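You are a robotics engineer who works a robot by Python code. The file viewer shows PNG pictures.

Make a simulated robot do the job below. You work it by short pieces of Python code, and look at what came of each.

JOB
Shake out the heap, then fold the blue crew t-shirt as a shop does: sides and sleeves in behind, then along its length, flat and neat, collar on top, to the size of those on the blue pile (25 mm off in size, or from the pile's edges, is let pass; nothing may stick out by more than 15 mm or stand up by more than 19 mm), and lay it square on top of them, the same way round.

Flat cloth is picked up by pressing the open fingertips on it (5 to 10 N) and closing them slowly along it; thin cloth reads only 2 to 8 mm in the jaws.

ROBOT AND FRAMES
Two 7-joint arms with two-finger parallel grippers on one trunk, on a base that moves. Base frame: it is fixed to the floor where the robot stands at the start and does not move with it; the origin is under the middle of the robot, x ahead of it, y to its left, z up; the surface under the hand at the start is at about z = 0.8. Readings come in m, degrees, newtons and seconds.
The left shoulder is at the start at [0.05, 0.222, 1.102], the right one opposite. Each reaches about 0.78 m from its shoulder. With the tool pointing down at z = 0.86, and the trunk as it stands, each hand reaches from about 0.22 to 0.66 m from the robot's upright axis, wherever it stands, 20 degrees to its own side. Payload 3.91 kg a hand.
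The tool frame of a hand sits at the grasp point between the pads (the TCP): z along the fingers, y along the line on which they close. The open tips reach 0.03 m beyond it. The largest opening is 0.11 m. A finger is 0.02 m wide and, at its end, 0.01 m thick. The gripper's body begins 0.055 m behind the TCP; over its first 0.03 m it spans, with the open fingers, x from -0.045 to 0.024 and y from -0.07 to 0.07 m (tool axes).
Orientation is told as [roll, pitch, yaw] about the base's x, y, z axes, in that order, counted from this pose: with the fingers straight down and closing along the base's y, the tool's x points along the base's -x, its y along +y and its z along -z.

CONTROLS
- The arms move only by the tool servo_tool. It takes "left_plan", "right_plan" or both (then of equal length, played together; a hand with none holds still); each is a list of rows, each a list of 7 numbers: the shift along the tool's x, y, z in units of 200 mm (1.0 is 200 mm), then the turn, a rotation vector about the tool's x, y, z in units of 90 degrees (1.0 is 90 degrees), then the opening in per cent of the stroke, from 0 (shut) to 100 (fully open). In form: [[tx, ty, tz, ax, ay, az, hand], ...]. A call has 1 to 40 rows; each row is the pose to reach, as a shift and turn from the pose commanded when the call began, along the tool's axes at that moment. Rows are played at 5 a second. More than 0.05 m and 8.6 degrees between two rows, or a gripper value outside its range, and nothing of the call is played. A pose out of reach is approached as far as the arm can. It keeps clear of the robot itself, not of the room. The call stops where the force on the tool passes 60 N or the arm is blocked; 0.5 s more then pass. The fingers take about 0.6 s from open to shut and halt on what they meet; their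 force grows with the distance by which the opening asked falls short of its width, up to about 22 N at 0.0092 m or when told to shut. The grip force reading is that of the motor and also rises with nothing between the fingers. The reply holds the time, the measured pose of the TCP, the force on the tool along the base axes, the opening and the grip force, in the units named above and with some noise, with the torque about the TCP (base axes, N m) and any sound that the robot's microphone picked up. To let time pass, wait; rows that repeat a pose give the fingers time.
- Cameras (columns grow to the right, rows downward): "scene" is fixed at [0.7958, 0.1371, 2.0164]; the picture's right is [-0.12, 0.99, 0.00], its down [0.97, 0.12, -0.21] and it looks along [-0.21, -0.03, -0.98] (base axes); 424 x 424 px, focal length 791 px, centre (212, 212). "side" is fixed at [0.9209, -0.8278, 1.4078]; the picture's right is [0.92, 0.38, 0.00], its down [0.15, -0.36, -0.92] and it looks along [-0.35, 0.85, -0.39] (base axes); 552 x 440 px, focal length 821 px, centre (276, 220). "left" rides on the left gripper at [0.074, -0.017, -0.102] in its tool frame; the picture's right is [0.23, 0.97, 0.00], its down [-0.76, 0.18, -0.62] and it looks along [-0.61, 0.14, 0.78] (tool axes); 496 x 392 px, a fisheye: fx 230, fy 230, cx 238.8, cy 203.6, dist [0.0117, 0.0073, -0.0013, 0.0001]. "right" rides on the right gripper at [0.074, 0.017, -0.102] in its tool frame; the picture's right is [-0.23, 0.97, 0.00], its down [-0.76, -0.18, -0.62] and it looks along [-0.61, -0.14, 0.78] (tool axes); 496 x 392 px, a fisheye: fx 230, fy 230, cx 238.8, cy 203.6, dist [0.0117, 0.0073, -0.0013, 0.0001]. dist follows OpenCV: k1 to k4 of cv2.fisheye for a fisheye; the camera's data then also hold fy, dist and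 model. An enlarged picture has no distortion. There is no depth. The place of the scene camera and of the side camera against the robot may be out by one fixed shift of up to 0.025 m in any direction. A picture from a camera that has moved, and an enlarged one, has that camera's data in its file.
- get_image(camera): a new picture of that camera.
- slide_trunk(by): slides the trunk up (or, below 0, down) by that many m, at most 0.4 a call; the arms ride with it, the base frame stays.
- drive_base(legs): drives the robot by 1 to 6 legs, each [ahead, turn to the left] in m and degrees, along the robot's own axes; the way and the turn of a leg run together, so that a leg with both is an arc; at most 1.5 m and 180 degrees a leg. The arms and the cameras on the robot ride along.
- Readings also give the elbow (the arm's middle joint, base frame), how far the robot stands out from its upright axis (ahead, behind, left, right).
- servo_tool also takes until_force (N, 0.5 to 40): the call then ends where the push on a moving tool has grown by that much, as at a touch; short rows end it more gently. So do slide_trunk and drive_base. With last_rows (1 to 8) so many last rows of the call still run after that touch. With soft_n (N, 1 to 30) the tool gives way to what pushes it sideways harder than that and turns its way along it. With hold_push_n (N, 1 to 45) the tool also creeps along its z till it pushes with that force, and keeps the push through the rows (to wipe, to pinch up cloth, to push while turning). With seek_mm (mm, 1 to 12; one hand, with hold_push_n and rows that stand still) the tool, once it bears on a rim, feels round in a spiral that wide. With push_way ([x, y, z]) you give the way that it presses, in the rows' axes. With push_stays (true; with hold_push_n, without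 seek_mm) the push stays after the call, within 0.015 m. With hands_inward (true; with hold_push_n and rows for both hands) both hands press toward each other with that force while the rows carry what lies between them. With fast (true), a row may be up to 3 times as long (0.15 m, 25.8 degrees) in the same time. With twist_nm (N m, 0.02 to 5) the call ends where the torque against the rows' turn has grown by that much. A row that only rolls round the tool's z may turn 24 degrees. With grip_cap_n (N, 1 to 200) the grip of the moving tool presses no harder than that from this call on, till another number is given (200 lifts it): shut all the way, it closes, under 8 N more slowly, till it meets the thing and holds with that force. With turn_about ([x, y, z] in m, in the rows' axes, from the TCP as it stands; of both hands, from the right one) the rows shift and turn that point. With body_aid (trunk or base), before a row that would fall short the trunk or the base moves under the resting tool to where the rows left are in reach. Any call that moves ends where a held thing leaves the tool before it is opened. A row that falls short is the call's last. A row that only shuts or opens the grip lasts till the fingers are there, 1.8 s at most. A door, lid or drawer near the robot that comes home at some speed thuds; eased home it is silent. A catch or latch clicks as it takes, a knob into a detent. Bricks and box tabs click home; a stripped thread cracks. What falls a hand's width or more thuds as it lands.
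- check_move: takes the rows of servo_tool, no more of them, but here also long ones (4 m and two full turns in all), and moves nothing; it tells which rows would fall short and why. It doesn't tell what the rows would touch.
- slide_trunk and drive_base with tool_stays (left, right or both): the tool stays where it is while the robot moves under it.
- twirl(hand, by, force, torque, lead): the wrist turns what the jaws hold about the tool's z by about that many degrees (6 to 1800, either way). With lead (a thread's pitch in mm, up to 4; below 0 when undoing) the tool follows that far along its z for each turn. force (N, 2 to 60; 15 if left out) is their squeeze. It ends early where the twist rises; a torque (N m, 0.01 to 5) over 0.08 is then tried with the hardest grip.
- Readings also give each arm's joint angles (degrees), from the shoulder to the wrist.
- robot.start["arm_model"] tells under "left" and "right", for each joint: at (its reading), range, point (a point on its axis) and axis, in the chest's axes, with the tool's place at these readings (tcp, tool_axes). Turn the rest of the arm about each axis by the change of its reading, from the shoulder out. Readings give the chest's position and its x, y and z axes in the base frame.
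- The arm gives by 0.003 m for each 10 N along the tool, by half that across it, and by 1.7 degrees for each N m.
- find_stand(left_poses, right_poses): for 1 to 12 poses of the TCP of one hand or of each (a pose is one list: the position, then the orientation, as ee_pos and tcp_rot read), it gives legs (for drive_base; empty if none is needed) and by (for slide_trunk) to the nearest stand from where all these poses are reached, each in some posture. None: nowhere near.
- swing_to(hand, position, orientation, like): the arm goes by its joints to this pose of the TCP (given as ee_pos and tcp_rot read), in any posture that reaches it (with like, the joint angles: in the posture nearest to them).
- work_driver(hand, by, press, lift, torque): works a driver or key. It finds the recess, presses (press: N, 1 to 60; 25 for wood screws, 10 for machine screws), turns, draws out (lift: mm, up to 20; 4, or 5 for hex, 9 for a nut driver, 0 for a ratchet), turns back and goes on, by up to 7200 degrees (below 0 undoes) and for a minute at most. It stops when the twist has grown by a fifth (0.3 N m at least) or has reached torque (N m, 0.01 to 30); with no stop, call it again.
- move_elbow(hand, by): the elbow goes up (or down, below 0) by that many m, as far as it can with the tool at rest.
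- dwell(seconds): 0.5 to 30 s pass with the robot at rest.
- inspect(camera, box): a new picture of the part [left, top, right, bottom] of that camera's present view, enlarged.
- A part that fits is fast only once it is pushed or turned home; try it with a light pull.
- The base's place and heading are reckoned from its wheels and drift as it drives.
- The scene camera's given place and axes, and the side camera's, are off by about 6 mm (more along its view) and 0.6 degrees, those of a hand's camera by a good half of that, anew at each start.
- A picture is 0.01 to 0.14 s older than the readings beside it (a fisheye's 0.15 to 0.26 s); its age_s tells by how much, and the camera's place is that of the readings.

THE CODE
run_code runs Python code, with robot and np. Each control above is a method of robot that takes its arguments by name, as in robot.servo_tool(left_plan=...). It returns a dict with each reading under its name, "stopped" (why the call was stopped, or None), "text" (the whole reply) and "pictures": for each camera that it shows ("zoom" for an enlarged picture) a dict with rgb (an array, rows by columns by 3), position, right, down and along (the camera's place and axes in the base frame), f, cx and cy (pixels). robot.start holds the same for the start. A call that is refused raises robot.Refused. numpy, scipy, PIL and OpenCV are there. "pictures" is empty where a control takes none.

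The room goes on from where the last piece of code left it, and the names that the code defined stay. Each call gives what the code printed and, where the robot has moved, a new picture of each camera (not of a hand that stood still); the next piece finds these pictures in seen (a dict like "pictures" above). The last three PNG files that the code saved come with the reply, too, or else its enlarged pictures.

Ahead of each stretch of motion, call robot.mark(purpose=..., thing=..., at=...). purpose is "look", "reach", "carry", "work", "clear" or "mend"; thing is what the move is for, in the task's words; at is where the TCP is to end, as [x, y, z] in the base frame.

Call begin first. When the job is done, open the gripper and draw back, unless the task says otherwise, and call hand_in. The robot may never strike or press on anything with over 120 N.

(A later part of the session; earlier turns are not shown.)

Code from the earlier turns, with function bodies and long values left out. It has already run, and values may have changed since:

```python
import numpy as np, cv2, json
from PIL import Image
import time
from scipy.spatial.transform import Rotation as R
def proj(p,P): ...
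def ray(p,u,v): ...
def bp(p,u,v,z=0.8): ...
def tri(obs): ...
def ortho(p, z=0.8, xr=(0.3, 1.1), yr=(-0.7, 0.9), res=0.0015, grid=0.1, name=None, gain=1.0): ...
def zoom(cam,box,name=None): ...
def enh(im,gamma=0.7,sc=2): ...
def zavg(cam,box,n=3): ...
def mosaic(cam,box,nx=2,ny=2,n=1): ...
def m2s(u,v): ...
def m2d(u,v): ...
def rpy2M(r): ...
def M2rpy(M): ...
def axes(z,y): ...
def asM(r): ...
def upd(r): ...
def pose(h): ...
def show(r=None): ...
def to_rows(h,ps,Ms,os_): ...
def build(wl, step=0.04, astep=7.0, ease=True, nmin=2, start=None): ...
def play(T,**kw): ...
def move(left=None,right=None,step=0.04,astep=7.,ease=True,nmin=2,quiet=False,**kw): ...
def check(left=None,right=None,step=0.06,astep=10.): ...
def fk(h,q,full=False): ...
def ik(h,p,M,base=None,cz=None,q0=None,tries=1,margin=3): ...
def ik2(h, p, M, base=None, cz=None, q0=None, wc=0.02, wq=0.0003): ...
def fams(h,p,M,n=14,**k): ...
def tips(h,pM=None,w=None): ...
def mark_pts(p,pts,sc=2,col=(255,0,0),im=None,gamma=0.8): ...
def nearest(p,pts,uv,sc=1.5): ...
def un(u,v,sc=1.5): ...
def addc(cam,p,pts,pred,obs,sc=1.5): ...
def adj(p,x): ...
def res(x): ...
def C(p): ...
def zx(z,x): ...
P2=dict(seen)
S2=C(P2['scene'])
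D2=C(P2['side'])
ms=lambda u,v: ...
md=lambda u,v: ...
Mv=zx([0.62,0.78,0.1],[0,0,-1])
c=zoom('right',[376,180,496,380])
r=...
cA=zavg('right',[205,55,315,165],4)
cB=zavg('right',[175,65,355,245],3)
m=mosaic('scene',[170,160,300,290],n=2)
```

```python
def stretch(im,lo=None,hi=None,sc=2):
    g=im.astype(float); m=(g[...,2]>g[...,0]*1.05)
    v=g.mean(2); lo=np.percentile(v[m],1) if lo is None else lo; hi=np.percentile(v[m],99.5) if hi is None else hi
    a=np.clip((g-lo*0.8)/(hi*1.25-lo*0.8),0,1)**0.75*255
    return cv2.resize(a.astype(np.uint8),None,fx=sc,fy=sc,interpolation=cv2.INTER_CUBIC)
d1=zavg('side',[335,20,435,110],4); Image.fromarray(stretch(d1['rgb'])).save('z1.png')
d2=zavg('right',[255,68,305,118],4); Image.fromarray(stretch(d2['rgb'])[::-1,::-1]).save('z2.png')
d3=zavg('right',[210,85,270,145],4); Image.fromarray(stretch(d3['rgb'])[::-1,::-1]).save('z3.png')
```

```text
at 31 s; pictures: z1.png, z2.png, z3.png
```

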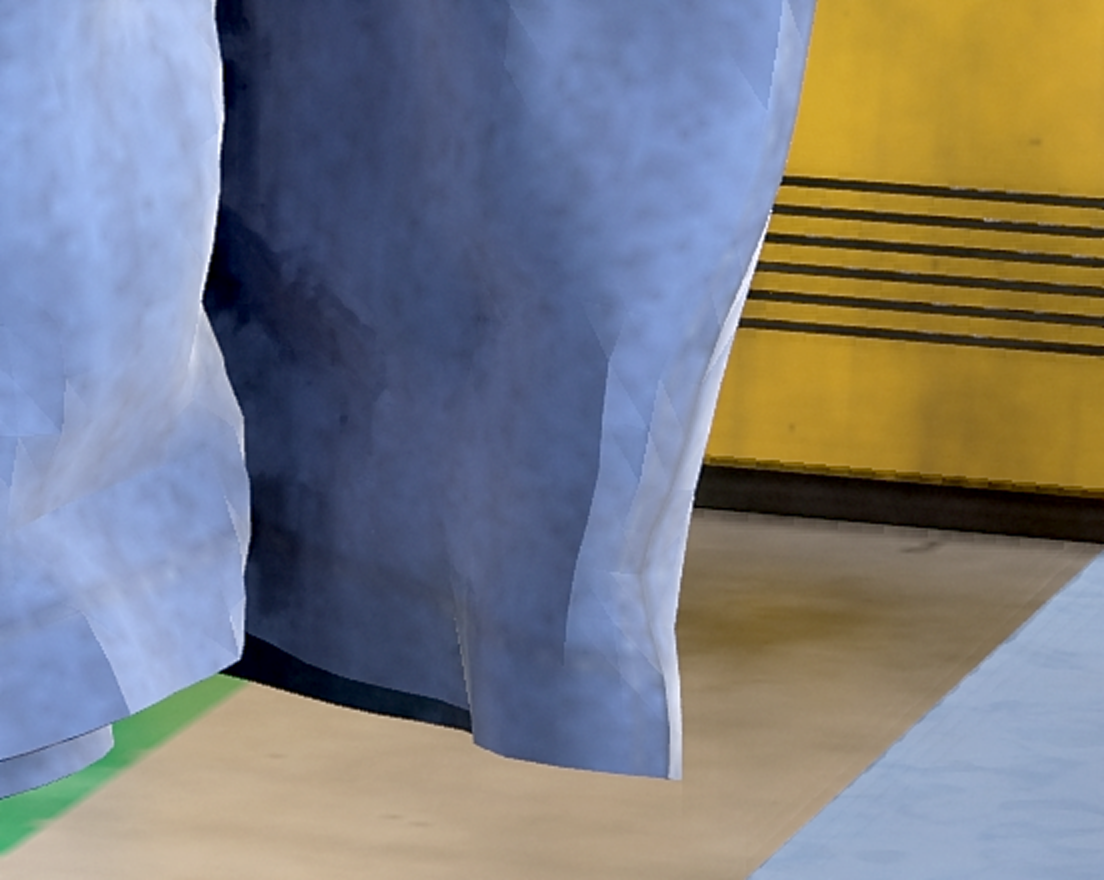

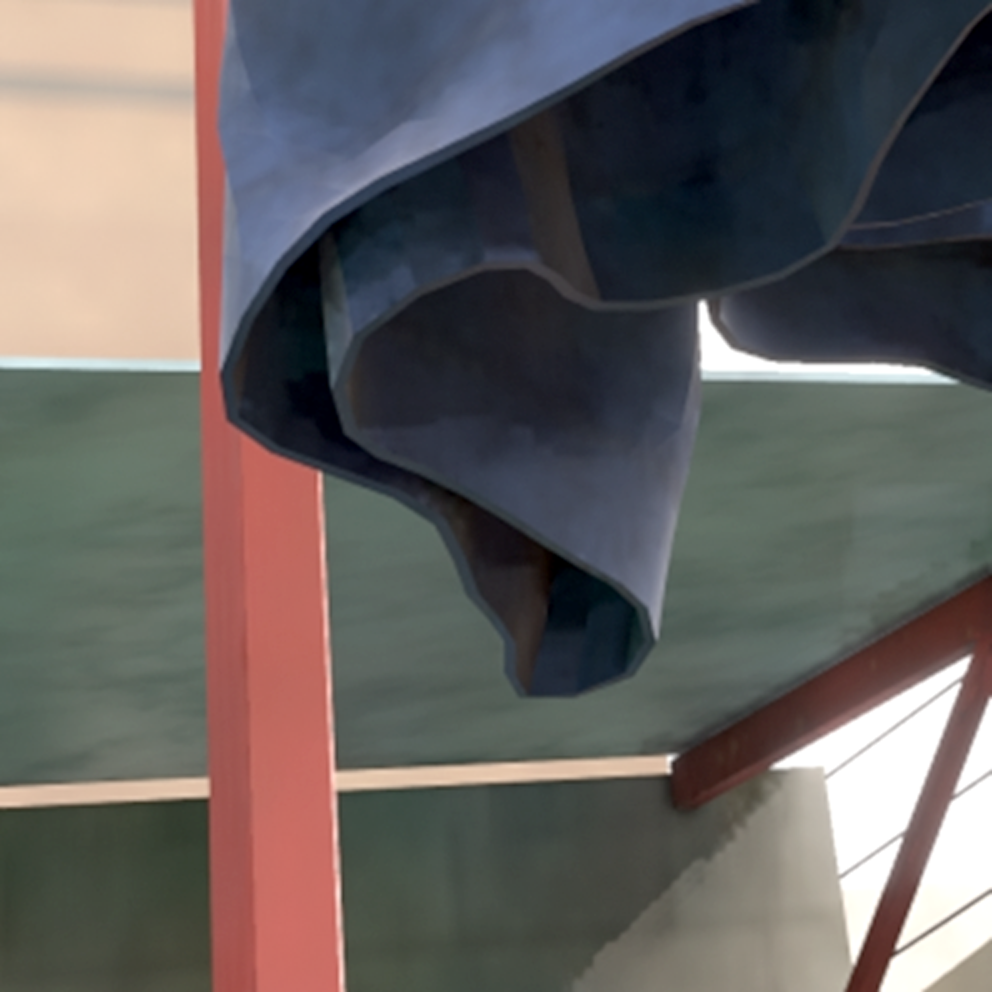

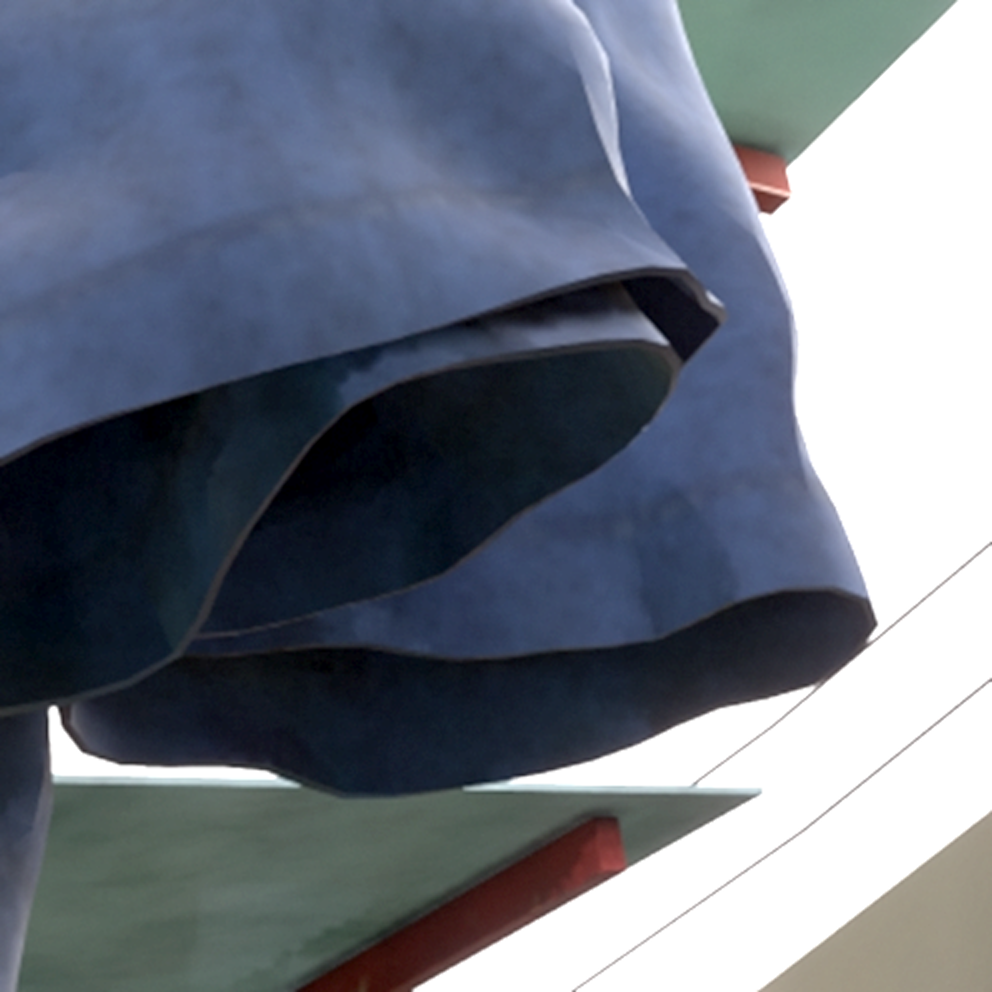

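```python
p,M=pose('left'); Rz=lambda a:R.from_euler('z',a,degrees=True).as_matrix()
W=[([0.46,0.16,1.61],Rz(-82)@M,0)]
WR=[([0.43,-0.15,1.02],zx([0.25,0.85,0.42],[0,0,-1]),70)]
rr=check(left=W,right=WR)
if 'short' not in rr['text']: r=move(left=W,right=WR,astep=6)
```

```text
9 rows: every row is in reach
left joints allow a turn about the tool's z of: [10.0, -340.0] | right joints allow a turn about the tool's z of: [150.0, -260.0]
left [0.46, 0.1609, 1.6107] [100.6, 36.9, -174.5] F [0.5, -3.8, 1.3] w 0.0082 g 3.2 q [114.2, 25.3, -34.6, 41.0, 137.3, -82.6, -160.9]
right [0.4303, -0.1496, 1.0206] [-179.9, -64.9, -106.4] F [-2.1, -1.9, -0.4] w 0.0768 g 0.0 q [39.9, 55.0, -76.2, 89.1, 24.3, 63.0, 35.5]
t 35.1 base [0.0023, 0.0023, -0.0] chest [0.0001, -0.0, 1.2224]
at 35 s; pictures: scene, right, left, side
```

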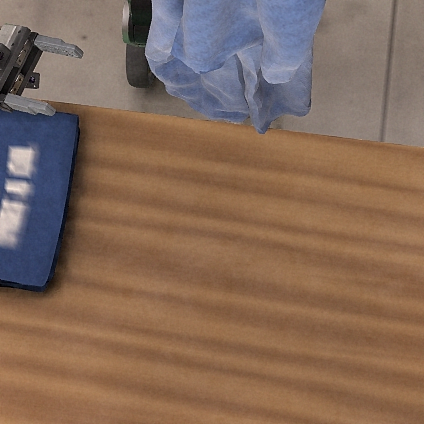

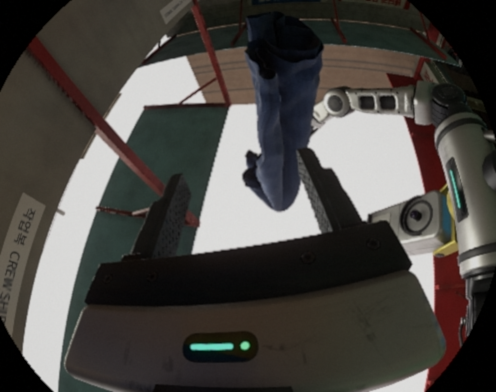

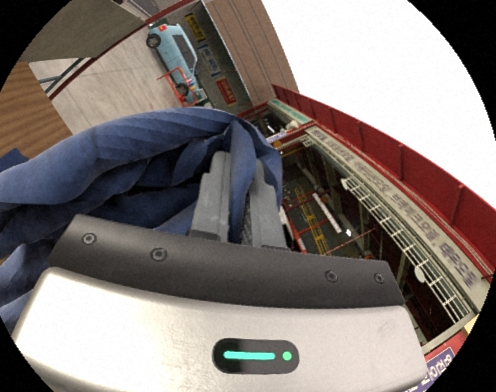

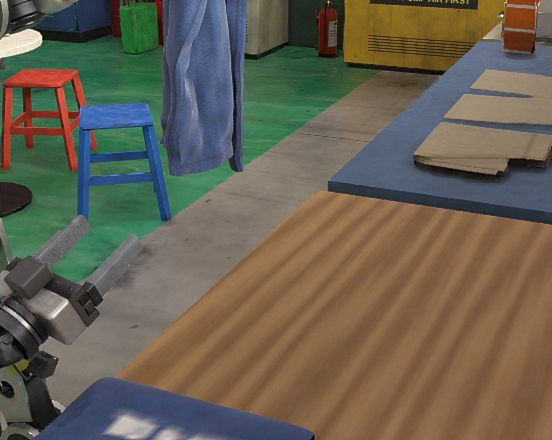

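```python
time.sleep(2.5)
def snap(cams=('scene','side','left','right')):
    return {c:C(robot.get_image(camera=c)['pictures'][c]) for c in cams}
P3=snap()
dA=C(zavg('side',[130,40,300,190],2)); sA=C(zavg('scene',[130,0,340,170],2)); rA=zavg('right',[200,0,400,230],2)
Image.fromarray(stretch(dA['rgb'],sc=2)).save('z1.png'); Image.fromarray(stretch(sA['rgb'],sc=2)).save('z2.png'); Image.fromarray(enh(rA['rgb']*2.,0.6,2)[::-1,::-1]).save('z3.png')
```

```text
at 37 s; pictures: z1.png, z2.png, z3.png
```

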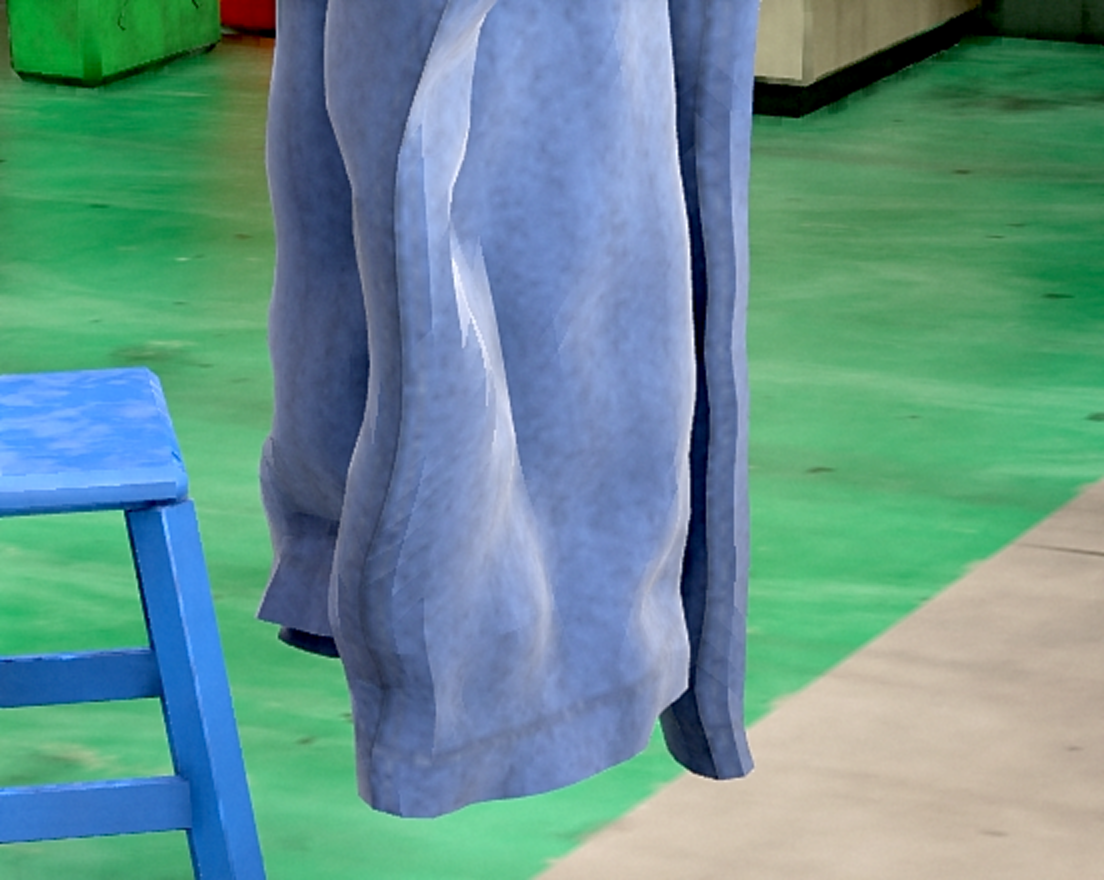

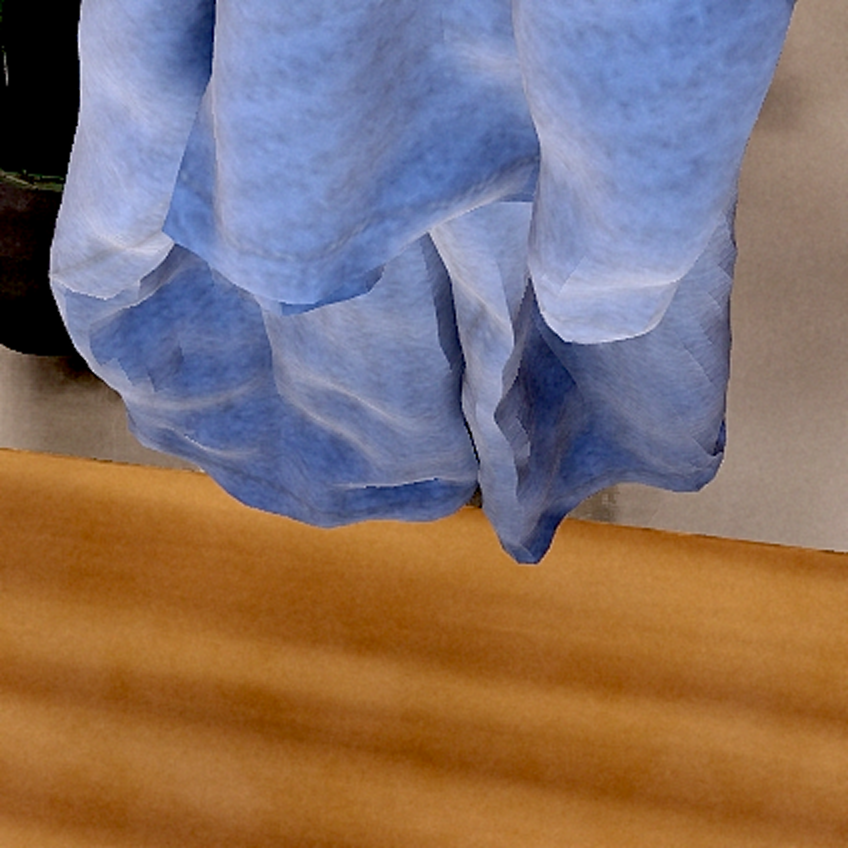

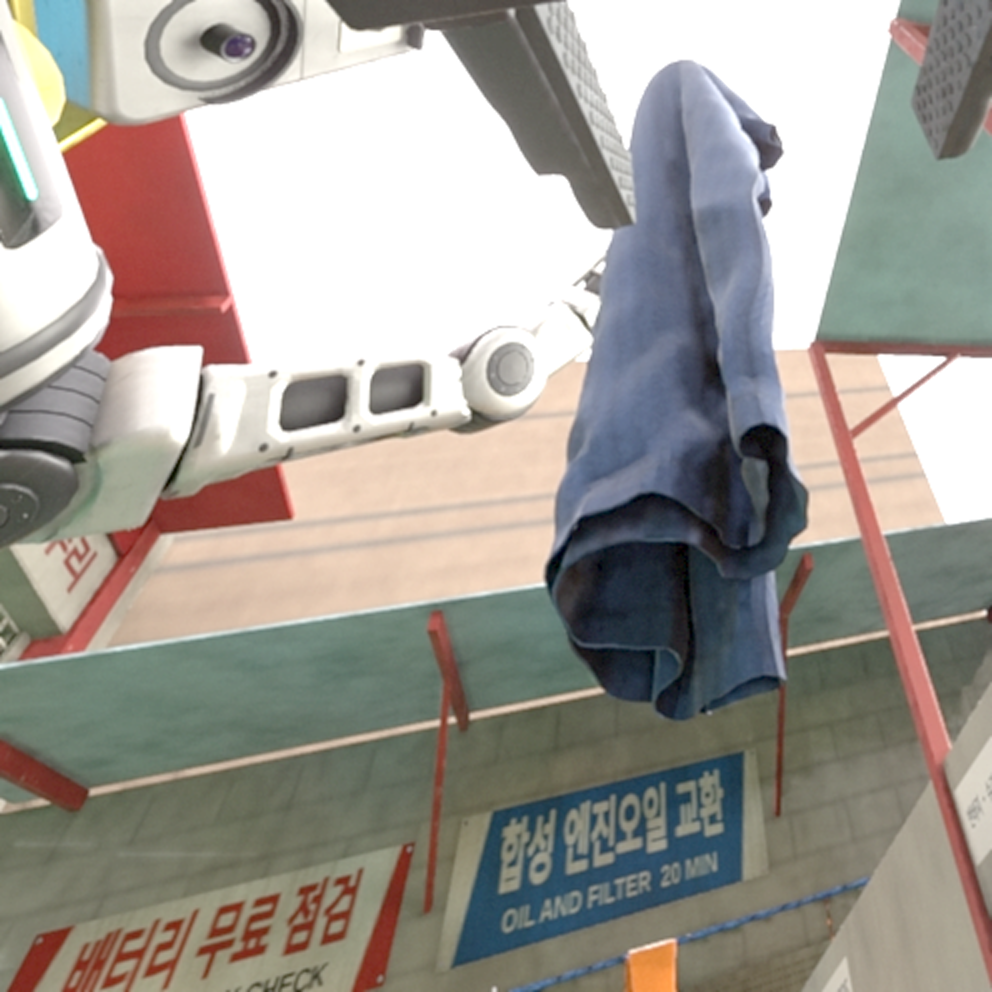

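```python
def u2(u,v,sc=2): return un(u,v,sc)
def fl(p,u,v,sc=2):
    H,W_=p['rgb'].shape[:2]; return un(W_*sc-1-u,H*sc-1-v,sc)
A,e=tri([(dA,*u2(372,808)),(rA,*fl(rA,758,427))]); print(A,e,(proj(sA,A)+.5)*2)
print(tri([(dA,*u2(372,808)),(rA,*fl(rA,758,427)),(sA,*u2(135,440))]))
for uv in[(135,440),(200,470),(245,505),(325,527),(470,505),(530,562)]: print(uv,bp(sA,*u2(*uv),A[2]))
for uv in[(758,427),(740,440),(785,440),(790,470),(807,505),(800,545),(770,575),(770,470),(765,530),(740,548),(700,520),(650,495)]: print(uv,bp(rA,*fl(rA,*uv),A[2]))
for uv in[(372,808),(430,817),(550,790),(650,745)]: print(uv,bp(dA,*u2(*uv),A[2]))
```

```text
[0.457  0.0103 1.0546] [np.float64(0.0023572063890730252), np.float64(0.002357331694918633)] [[130.8758 400.1395]]
(array([0.4612, 0.0114, 1.0536]), [np.float64(0.0023798730273676925), np.float64(0.006517079644175808), np.float64(0.008447441096325992)])
(135, 440) [0.4703 0.0136 1.0546]
(200, 470) [0.4778 0.0354 1.0546]
(245, 505) [0.4877 0.0509 1.0546]
(325, 527) [0.492  0.0769 1.0546]
(470, 505) [0.4796 0.1215 1.0546]
(530, 562) [0.4961 0.1423 1.0546]
(758, 427) [0.4546 0.0078 1.0546]
(740, 440) [0.4486 0.0146 1.0546]
(785, 440) [0.4671 0.0169 1.0546]
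(790, 470) [0.4729 0.0364 1.0546]
(807, 505) [0.4855 0.0622 1.0546]
(800, 545) [0.4883 0.0924 1.0546]
(770, 575) [0.4779 0.114  1.0546]
(770, 470) [0.4642 0.0351 1.0546]
(765, 530) [0.4692 0.0771 1.0546]
(740, 548) [0.4598 0.0884 1.0546]
(700, 520) [0.4392 0.064  1.0546]
(650, 495) [0.4171 0.0434 1.0546]
(372, 808) [0.4608 0.0074 1.0546]
(430, 817) [0.4746 0.0071 1.0546]
(550, 790) [0.4904 0.0316 1.0546]
(650, 745) [0.4977 0.0658 1.0546]
at 37 s; pictures: none, as the robot has not moved
```

```python
zz=np.array([0.18,0.78,0.6]); zz/=np.linalg.norm(zz); Mg=zx(zz,[0,0,-1]); gA=np.array([0.458,0.009,1.054])+0.012*zz
robot.mark(purpose='reach',thing='blue crew t-shirt (hanging hem corner)',at=[float(v) for v in gA])
r=move(right=[(gA-0.075*zz,Mg,45),(gA,Mg,42)],step=0.03)
c=zoom('right',[170,80,330,250]); Image.fromarray(enh(c['rgb']*1.6,0.6,1.6)[::-1,::-1]).save('z1.png')
c=zoom('side',[110,100,260,230]); Image.fromarray(enh(c['rgb'],0.8,1.6)).save('z2.png')
```

```text
right joints allow a turn about the tool's z of: [160.0, -250.0]
left [0.4602, 0.1605, 1.6105] [100.6, 36.9, -174.4] F [0.4, -2.6, 1.5] w 0.0082 g 3.9 q [114.1, 25.4, -34.6, 41.2, 137.3, -82.5, -160.8]
right [0.4605, 0.0184, 1.0612] [-179.8, -52.9, -103.1] F [-2.4, -3.0, -1.4] w 0.0462 g 0.0 q [42.7, 26.2, -72.6, 79.4, 24.9, 55.7, 30.8]
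t 39.2 base [0.0023, 0.0023, -0.0] chest [0.0001, -0.0, 1.2224]
at 39 s; pictures: scene, right, side, z1.png, z2.png
```

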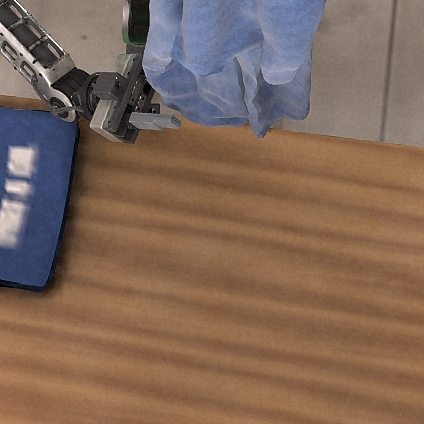

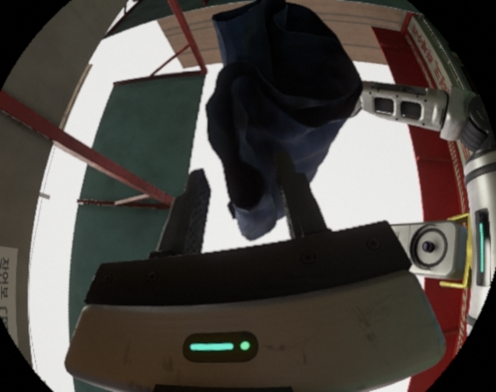

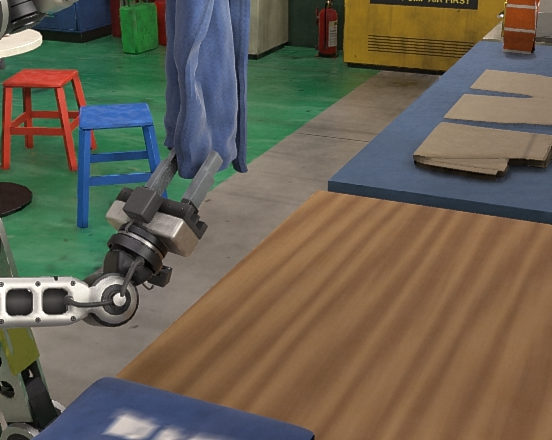

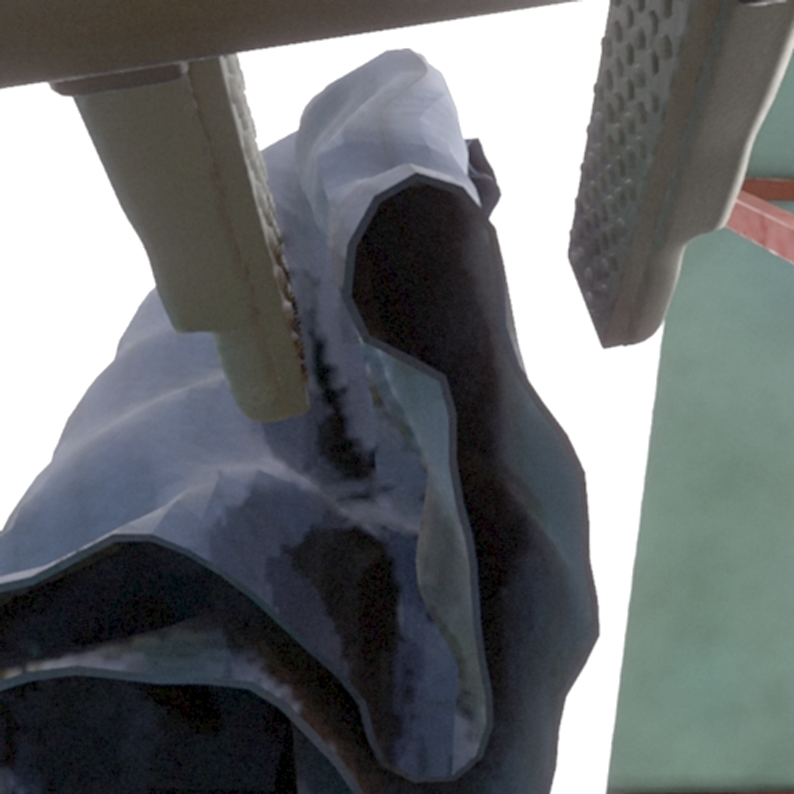

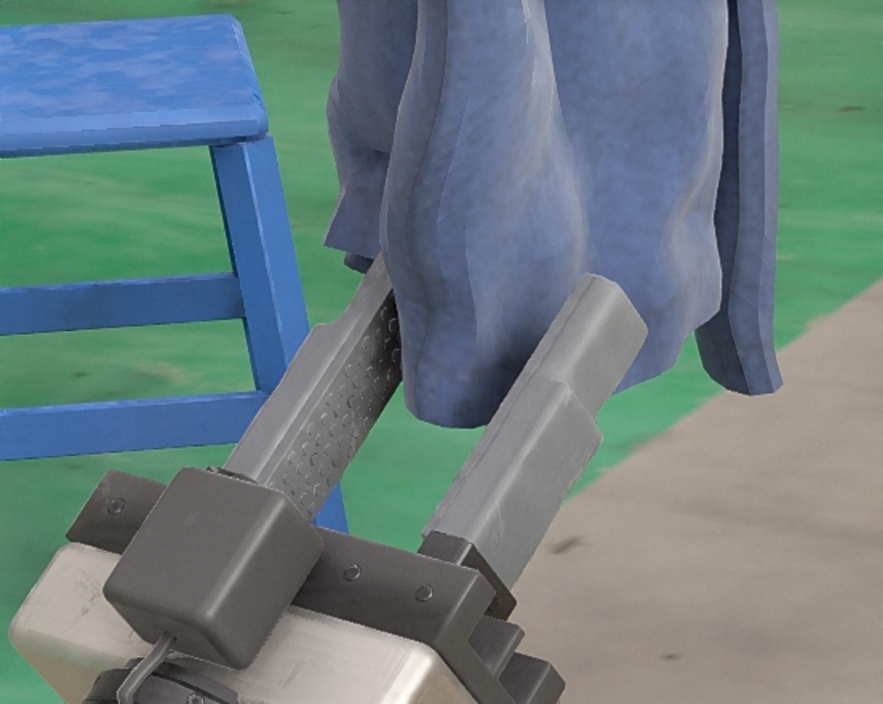

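```python
def grip(h,vals,**kw):
    p,M=pose(h); r=play({h:([p]*len(vals),[M]*len(vals),vals)},**kw); return r
r=grip('right',[20,0,0]); show(r)
robot.mark(purpose='work',thing='blue crew t-shirt (shake out: hang it from the hem corner)',at=[0.52,0.03,1.70])
pl,Ml=pose('left')
WL=[([0.48,0.22,1.54],R.from_rotvec([0,0,0.35]).as_matrix()@R.from_rotvec([0.35,0,0]).as_matrix()@Ml,0),([0.50,0.26,1.42],R.from_rotvec([0,0,0.7]).as_matrix()@R.from_rotvec([0.75,0,0]).as_matrix()@Ml,0)]
WR=[([0.50,-0.04,1.2],zx([0.45,0.75,0.45],[-0.3,0.5,-0.8]),0),([0.53,-0.04,1.42],zx([0.7,0.6,0.3],[-0.6,0.7,-0.3]),0)]
rr=check(left=WL,right=WR)
print(WL[-1][1])
if 'short' not in rr['text']: r=move(left=WL,right=WR)
```

```text
right joints allow a turn about the tool's z of: [160.0, -250.0]
left [0.4601, 0.1605, 1.6105] [100.6, 36.9, -174.4] F [0.4, -2.6, 1.6] w 0.0082 g 4.1 q [114.1, 25.4, -34.6, 41.2, 137.3, -82.5, -160.8]
right [0.4598, 0.0182, 1.0612] [-179.8, -52.9, -103.1] F [-1.8, -3.0, -1.6] w 0.0034 g 2.5 q [42.7, 26.3, -72.6, 79.7, 25.0, 55.6, 30.7]
t 44.9 base [0.0023, 0.0023, -0.0] chest [0.0001, -0.0, 1.2224]
7 rows: every row is in reach
[[ 0.8356 -0.1769  0.5201]
 [ 0.2434 -0.7295 -0.6392]
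 [ 0.4925  0.6607 -0.5665]]
left joints allow a turn about the tool's z of: [30.0, -320.0] | right joints allow a turn about the tool's z of: [60.0, -360.0]
left [0.4999, 0.26, 1.4198] [49.7, 29.5, -163.6] F [-1.4, -0.1, 0.2] w 0.0078 g 2.4 q [109.3, 51.0, -53.7, 74.0, 108.8, -89.2, -141.1]
right [0.5306, -0.0389, 1.4202] [108.7, -16.3, -54.7] F [-2.2, -3.3, -1.9] w 0.0034 g 3.0 q [60.3, 1.1, -13.5, 108.0, 34.7, -54.9, 76.1]
t 47.9 base [0.0023, 0.0023, -0.0] chest [0.0001, 0.0, 1.2213]
at 48 s; pictures: scene, right, left, side
```

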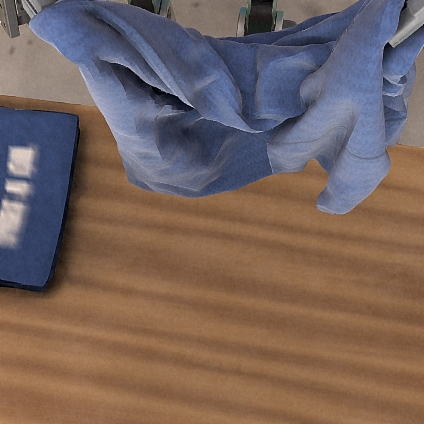

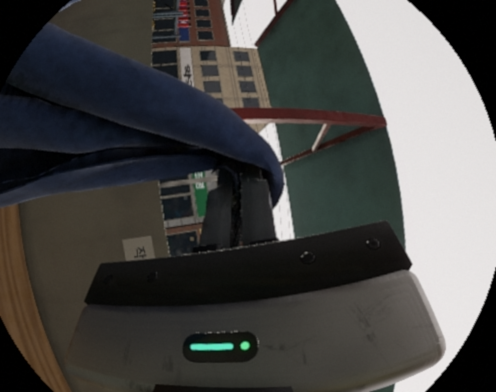

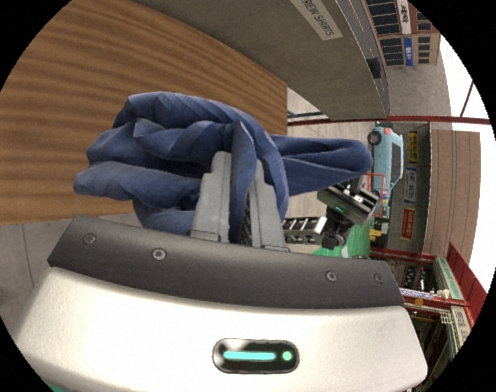

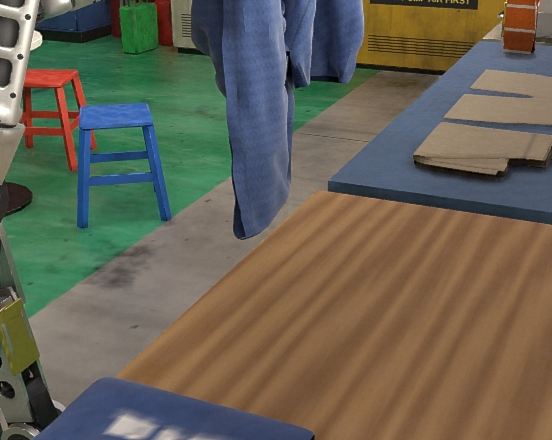

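```python
pl,Ml=pose('left'); pr,Mr=pose('right')
MRh=zx([0.75,0.5,0.35],[-0.55,0.8,0])
WL=[(pl-0.01*Ml[:,2],Ml,60),(pl-0.09*Ml[:,2]+[0,0.03,-0.02],Ml,70),([0.46,0.38,1.30],zx([0.55,-0.8,-0.1],[0.8,0.55,-0.3]),70),([0.45,0.37,1.15],zx([0.45,-0.85,0.2],[0,0,-1]),70)]
WR=[(pr+[0,0,0.015],Mr,0),(pr+[0,0.01,0.1],Mr,0),([0.53,0.0,1.63],MRh,0),([0.53,0.02,1.71],MRh,0)]
rr=check(left=WL,right=WR)
if 'short' not in rr['text']:
    r=grip('left',[30,60]); r=move(left=WL,right=WR); time.sleep(2.5)
```

```text
16 rows: every row is in reach
left joints allow a turn about the tool's z of: [110.0, -260.0] | right joints allow a turn about the tool's z of: [80.0, -300.0]
left [0.4488, 0.3702, 1.15] [-178.8, -78.3, 117.1] F [0.3, -1.0, 1.2] w 0.0772 g 0.1 q [4.5, 57.0, 10.9, 86.7, 153.6, -68.8, -81.6]
right [0.5308, 0.021, 1.7097] [111.3, 0.3, -56.3] F [-2.3, -2.5, -3.7] w 0.0037 g 3.5 q [118.6, -12.8, -8.8, 45.6, 24.9, -48.7, 96.9]
t 57.7 base [0.0023, 0.0023, -0.0] chest [0.0001, 0.0, 1.2209]
at 58 s; pictures: scene, right, left, side
```

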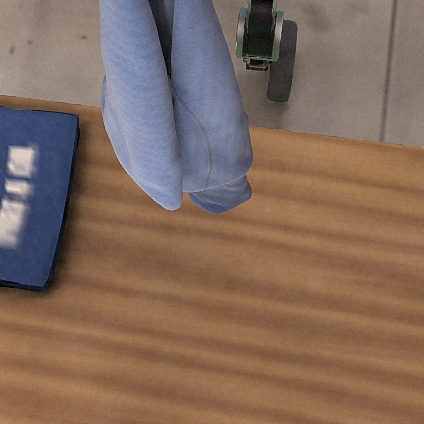

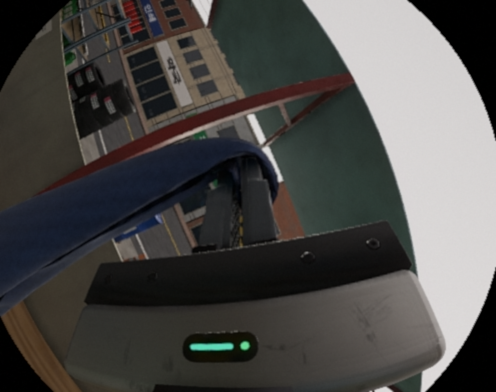

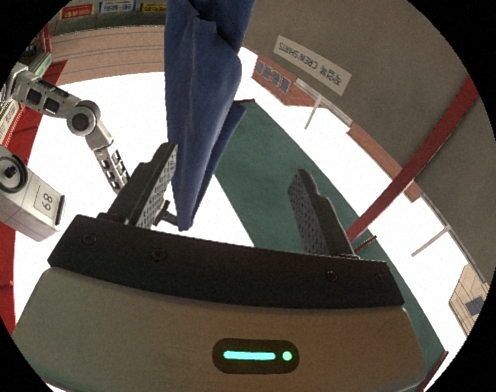

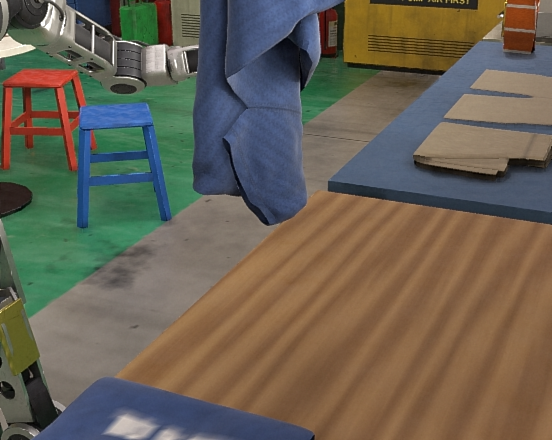

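```python
P4=snap()
dA=C(zavg('side',[130,0,420,232],2)); sA=C(zavg('scene',[70,0,290,220],2)); lA=zavg('left',[110,0,310,240],2)
Image.fromarray(stretch(dA['rgb'],sc=2)).save('z1.png'); Image.fromarray(stretch(sA['rgb'],sc=2)).save('z2.png'); Image.fromarray(enh(lA['rgb']*1.7,0.7,2)[::-1,::-1]).save('z3.png')
```

```text
at 58 s; pictures: z1.png, z2.png, z3.png
```

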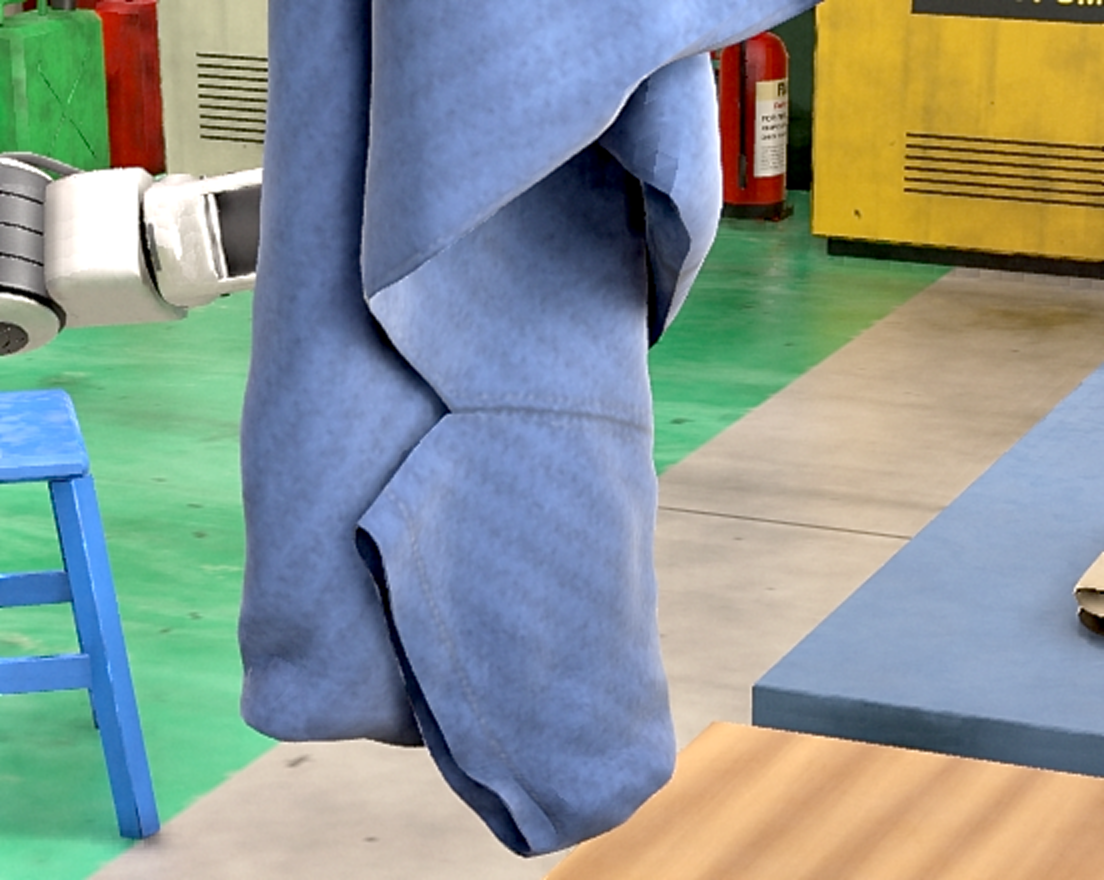

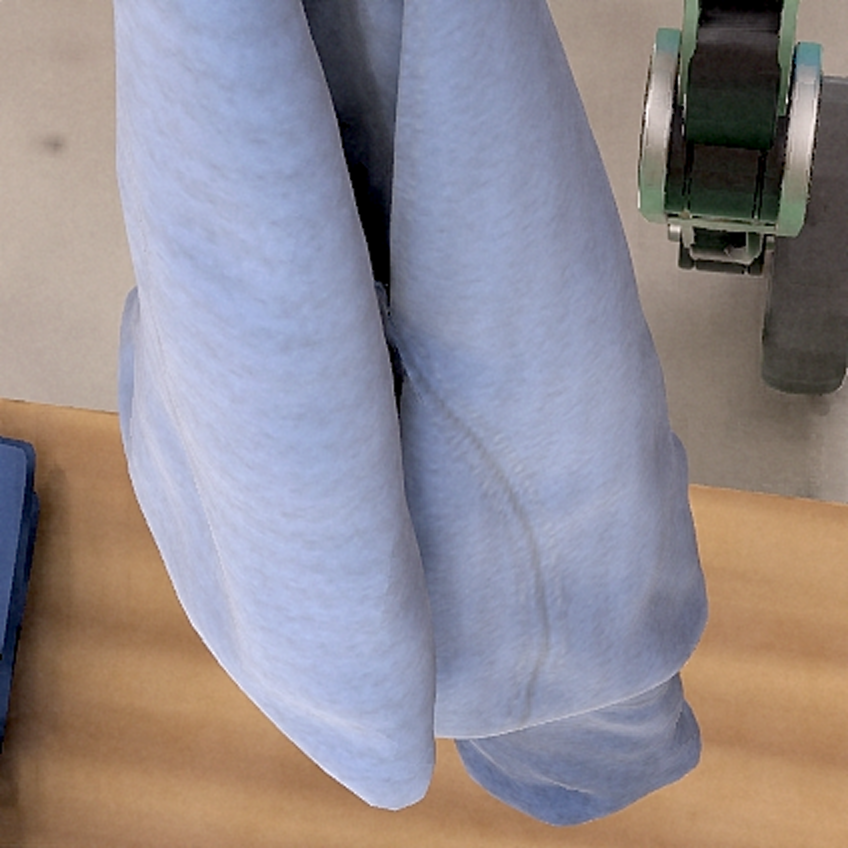

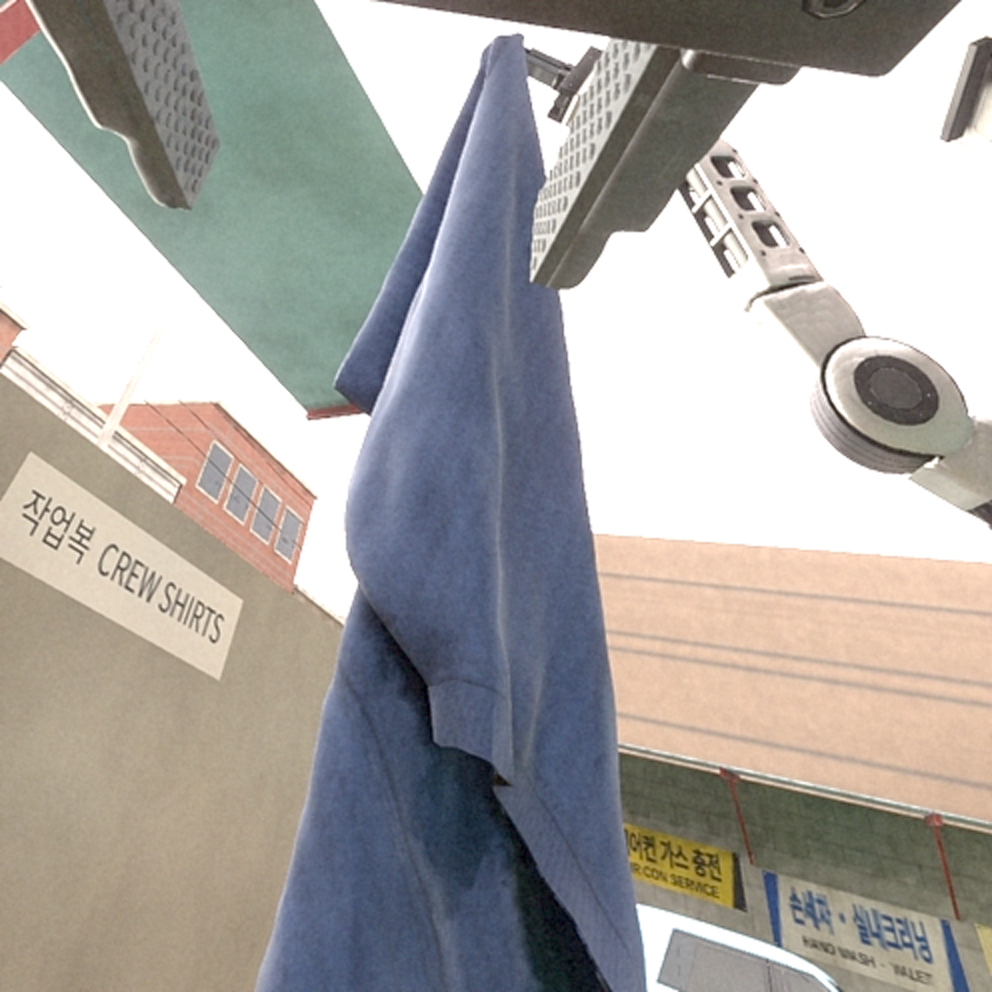

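```python
m=mosaic('scene',[90,90,220,220],n=2); Image.fromarray(stretch(m,sc=1.2)).save('z1.png')
l2=zavg('left',[200,80,270,170],3); Image.fromarray(stretch(l2['rgb'],sc=2)[::-1,::-1]).save('z2.png')
d2=C(zavg('side',[215,0,365,120],3)); Image.fromarray(stretch(d2['rgb'],sc=2)).save('z3.png')
X,e=tri([(sA,*u2(395,808)),(lA,*fl(lA,335,388))]); print(X,e,proj(P4['side'],X))
X,e=tri([(sA,*u2(570,825)),(dA,*u2(672,770))]); print(X,e)
```

```text
[0.6447 0.0609 1.273 ] [np.float64(0.00010547324117675371), np.float64(0.00010028221107537587)] [[346.1491  -2.0133]]
[0.5888 0.0976 1.0071] [np.float64(0.00020748685536860543), np.float64(0.00020900890290131814)]
at 58 s; pictures: z1.png, z2.png, z3.png
```

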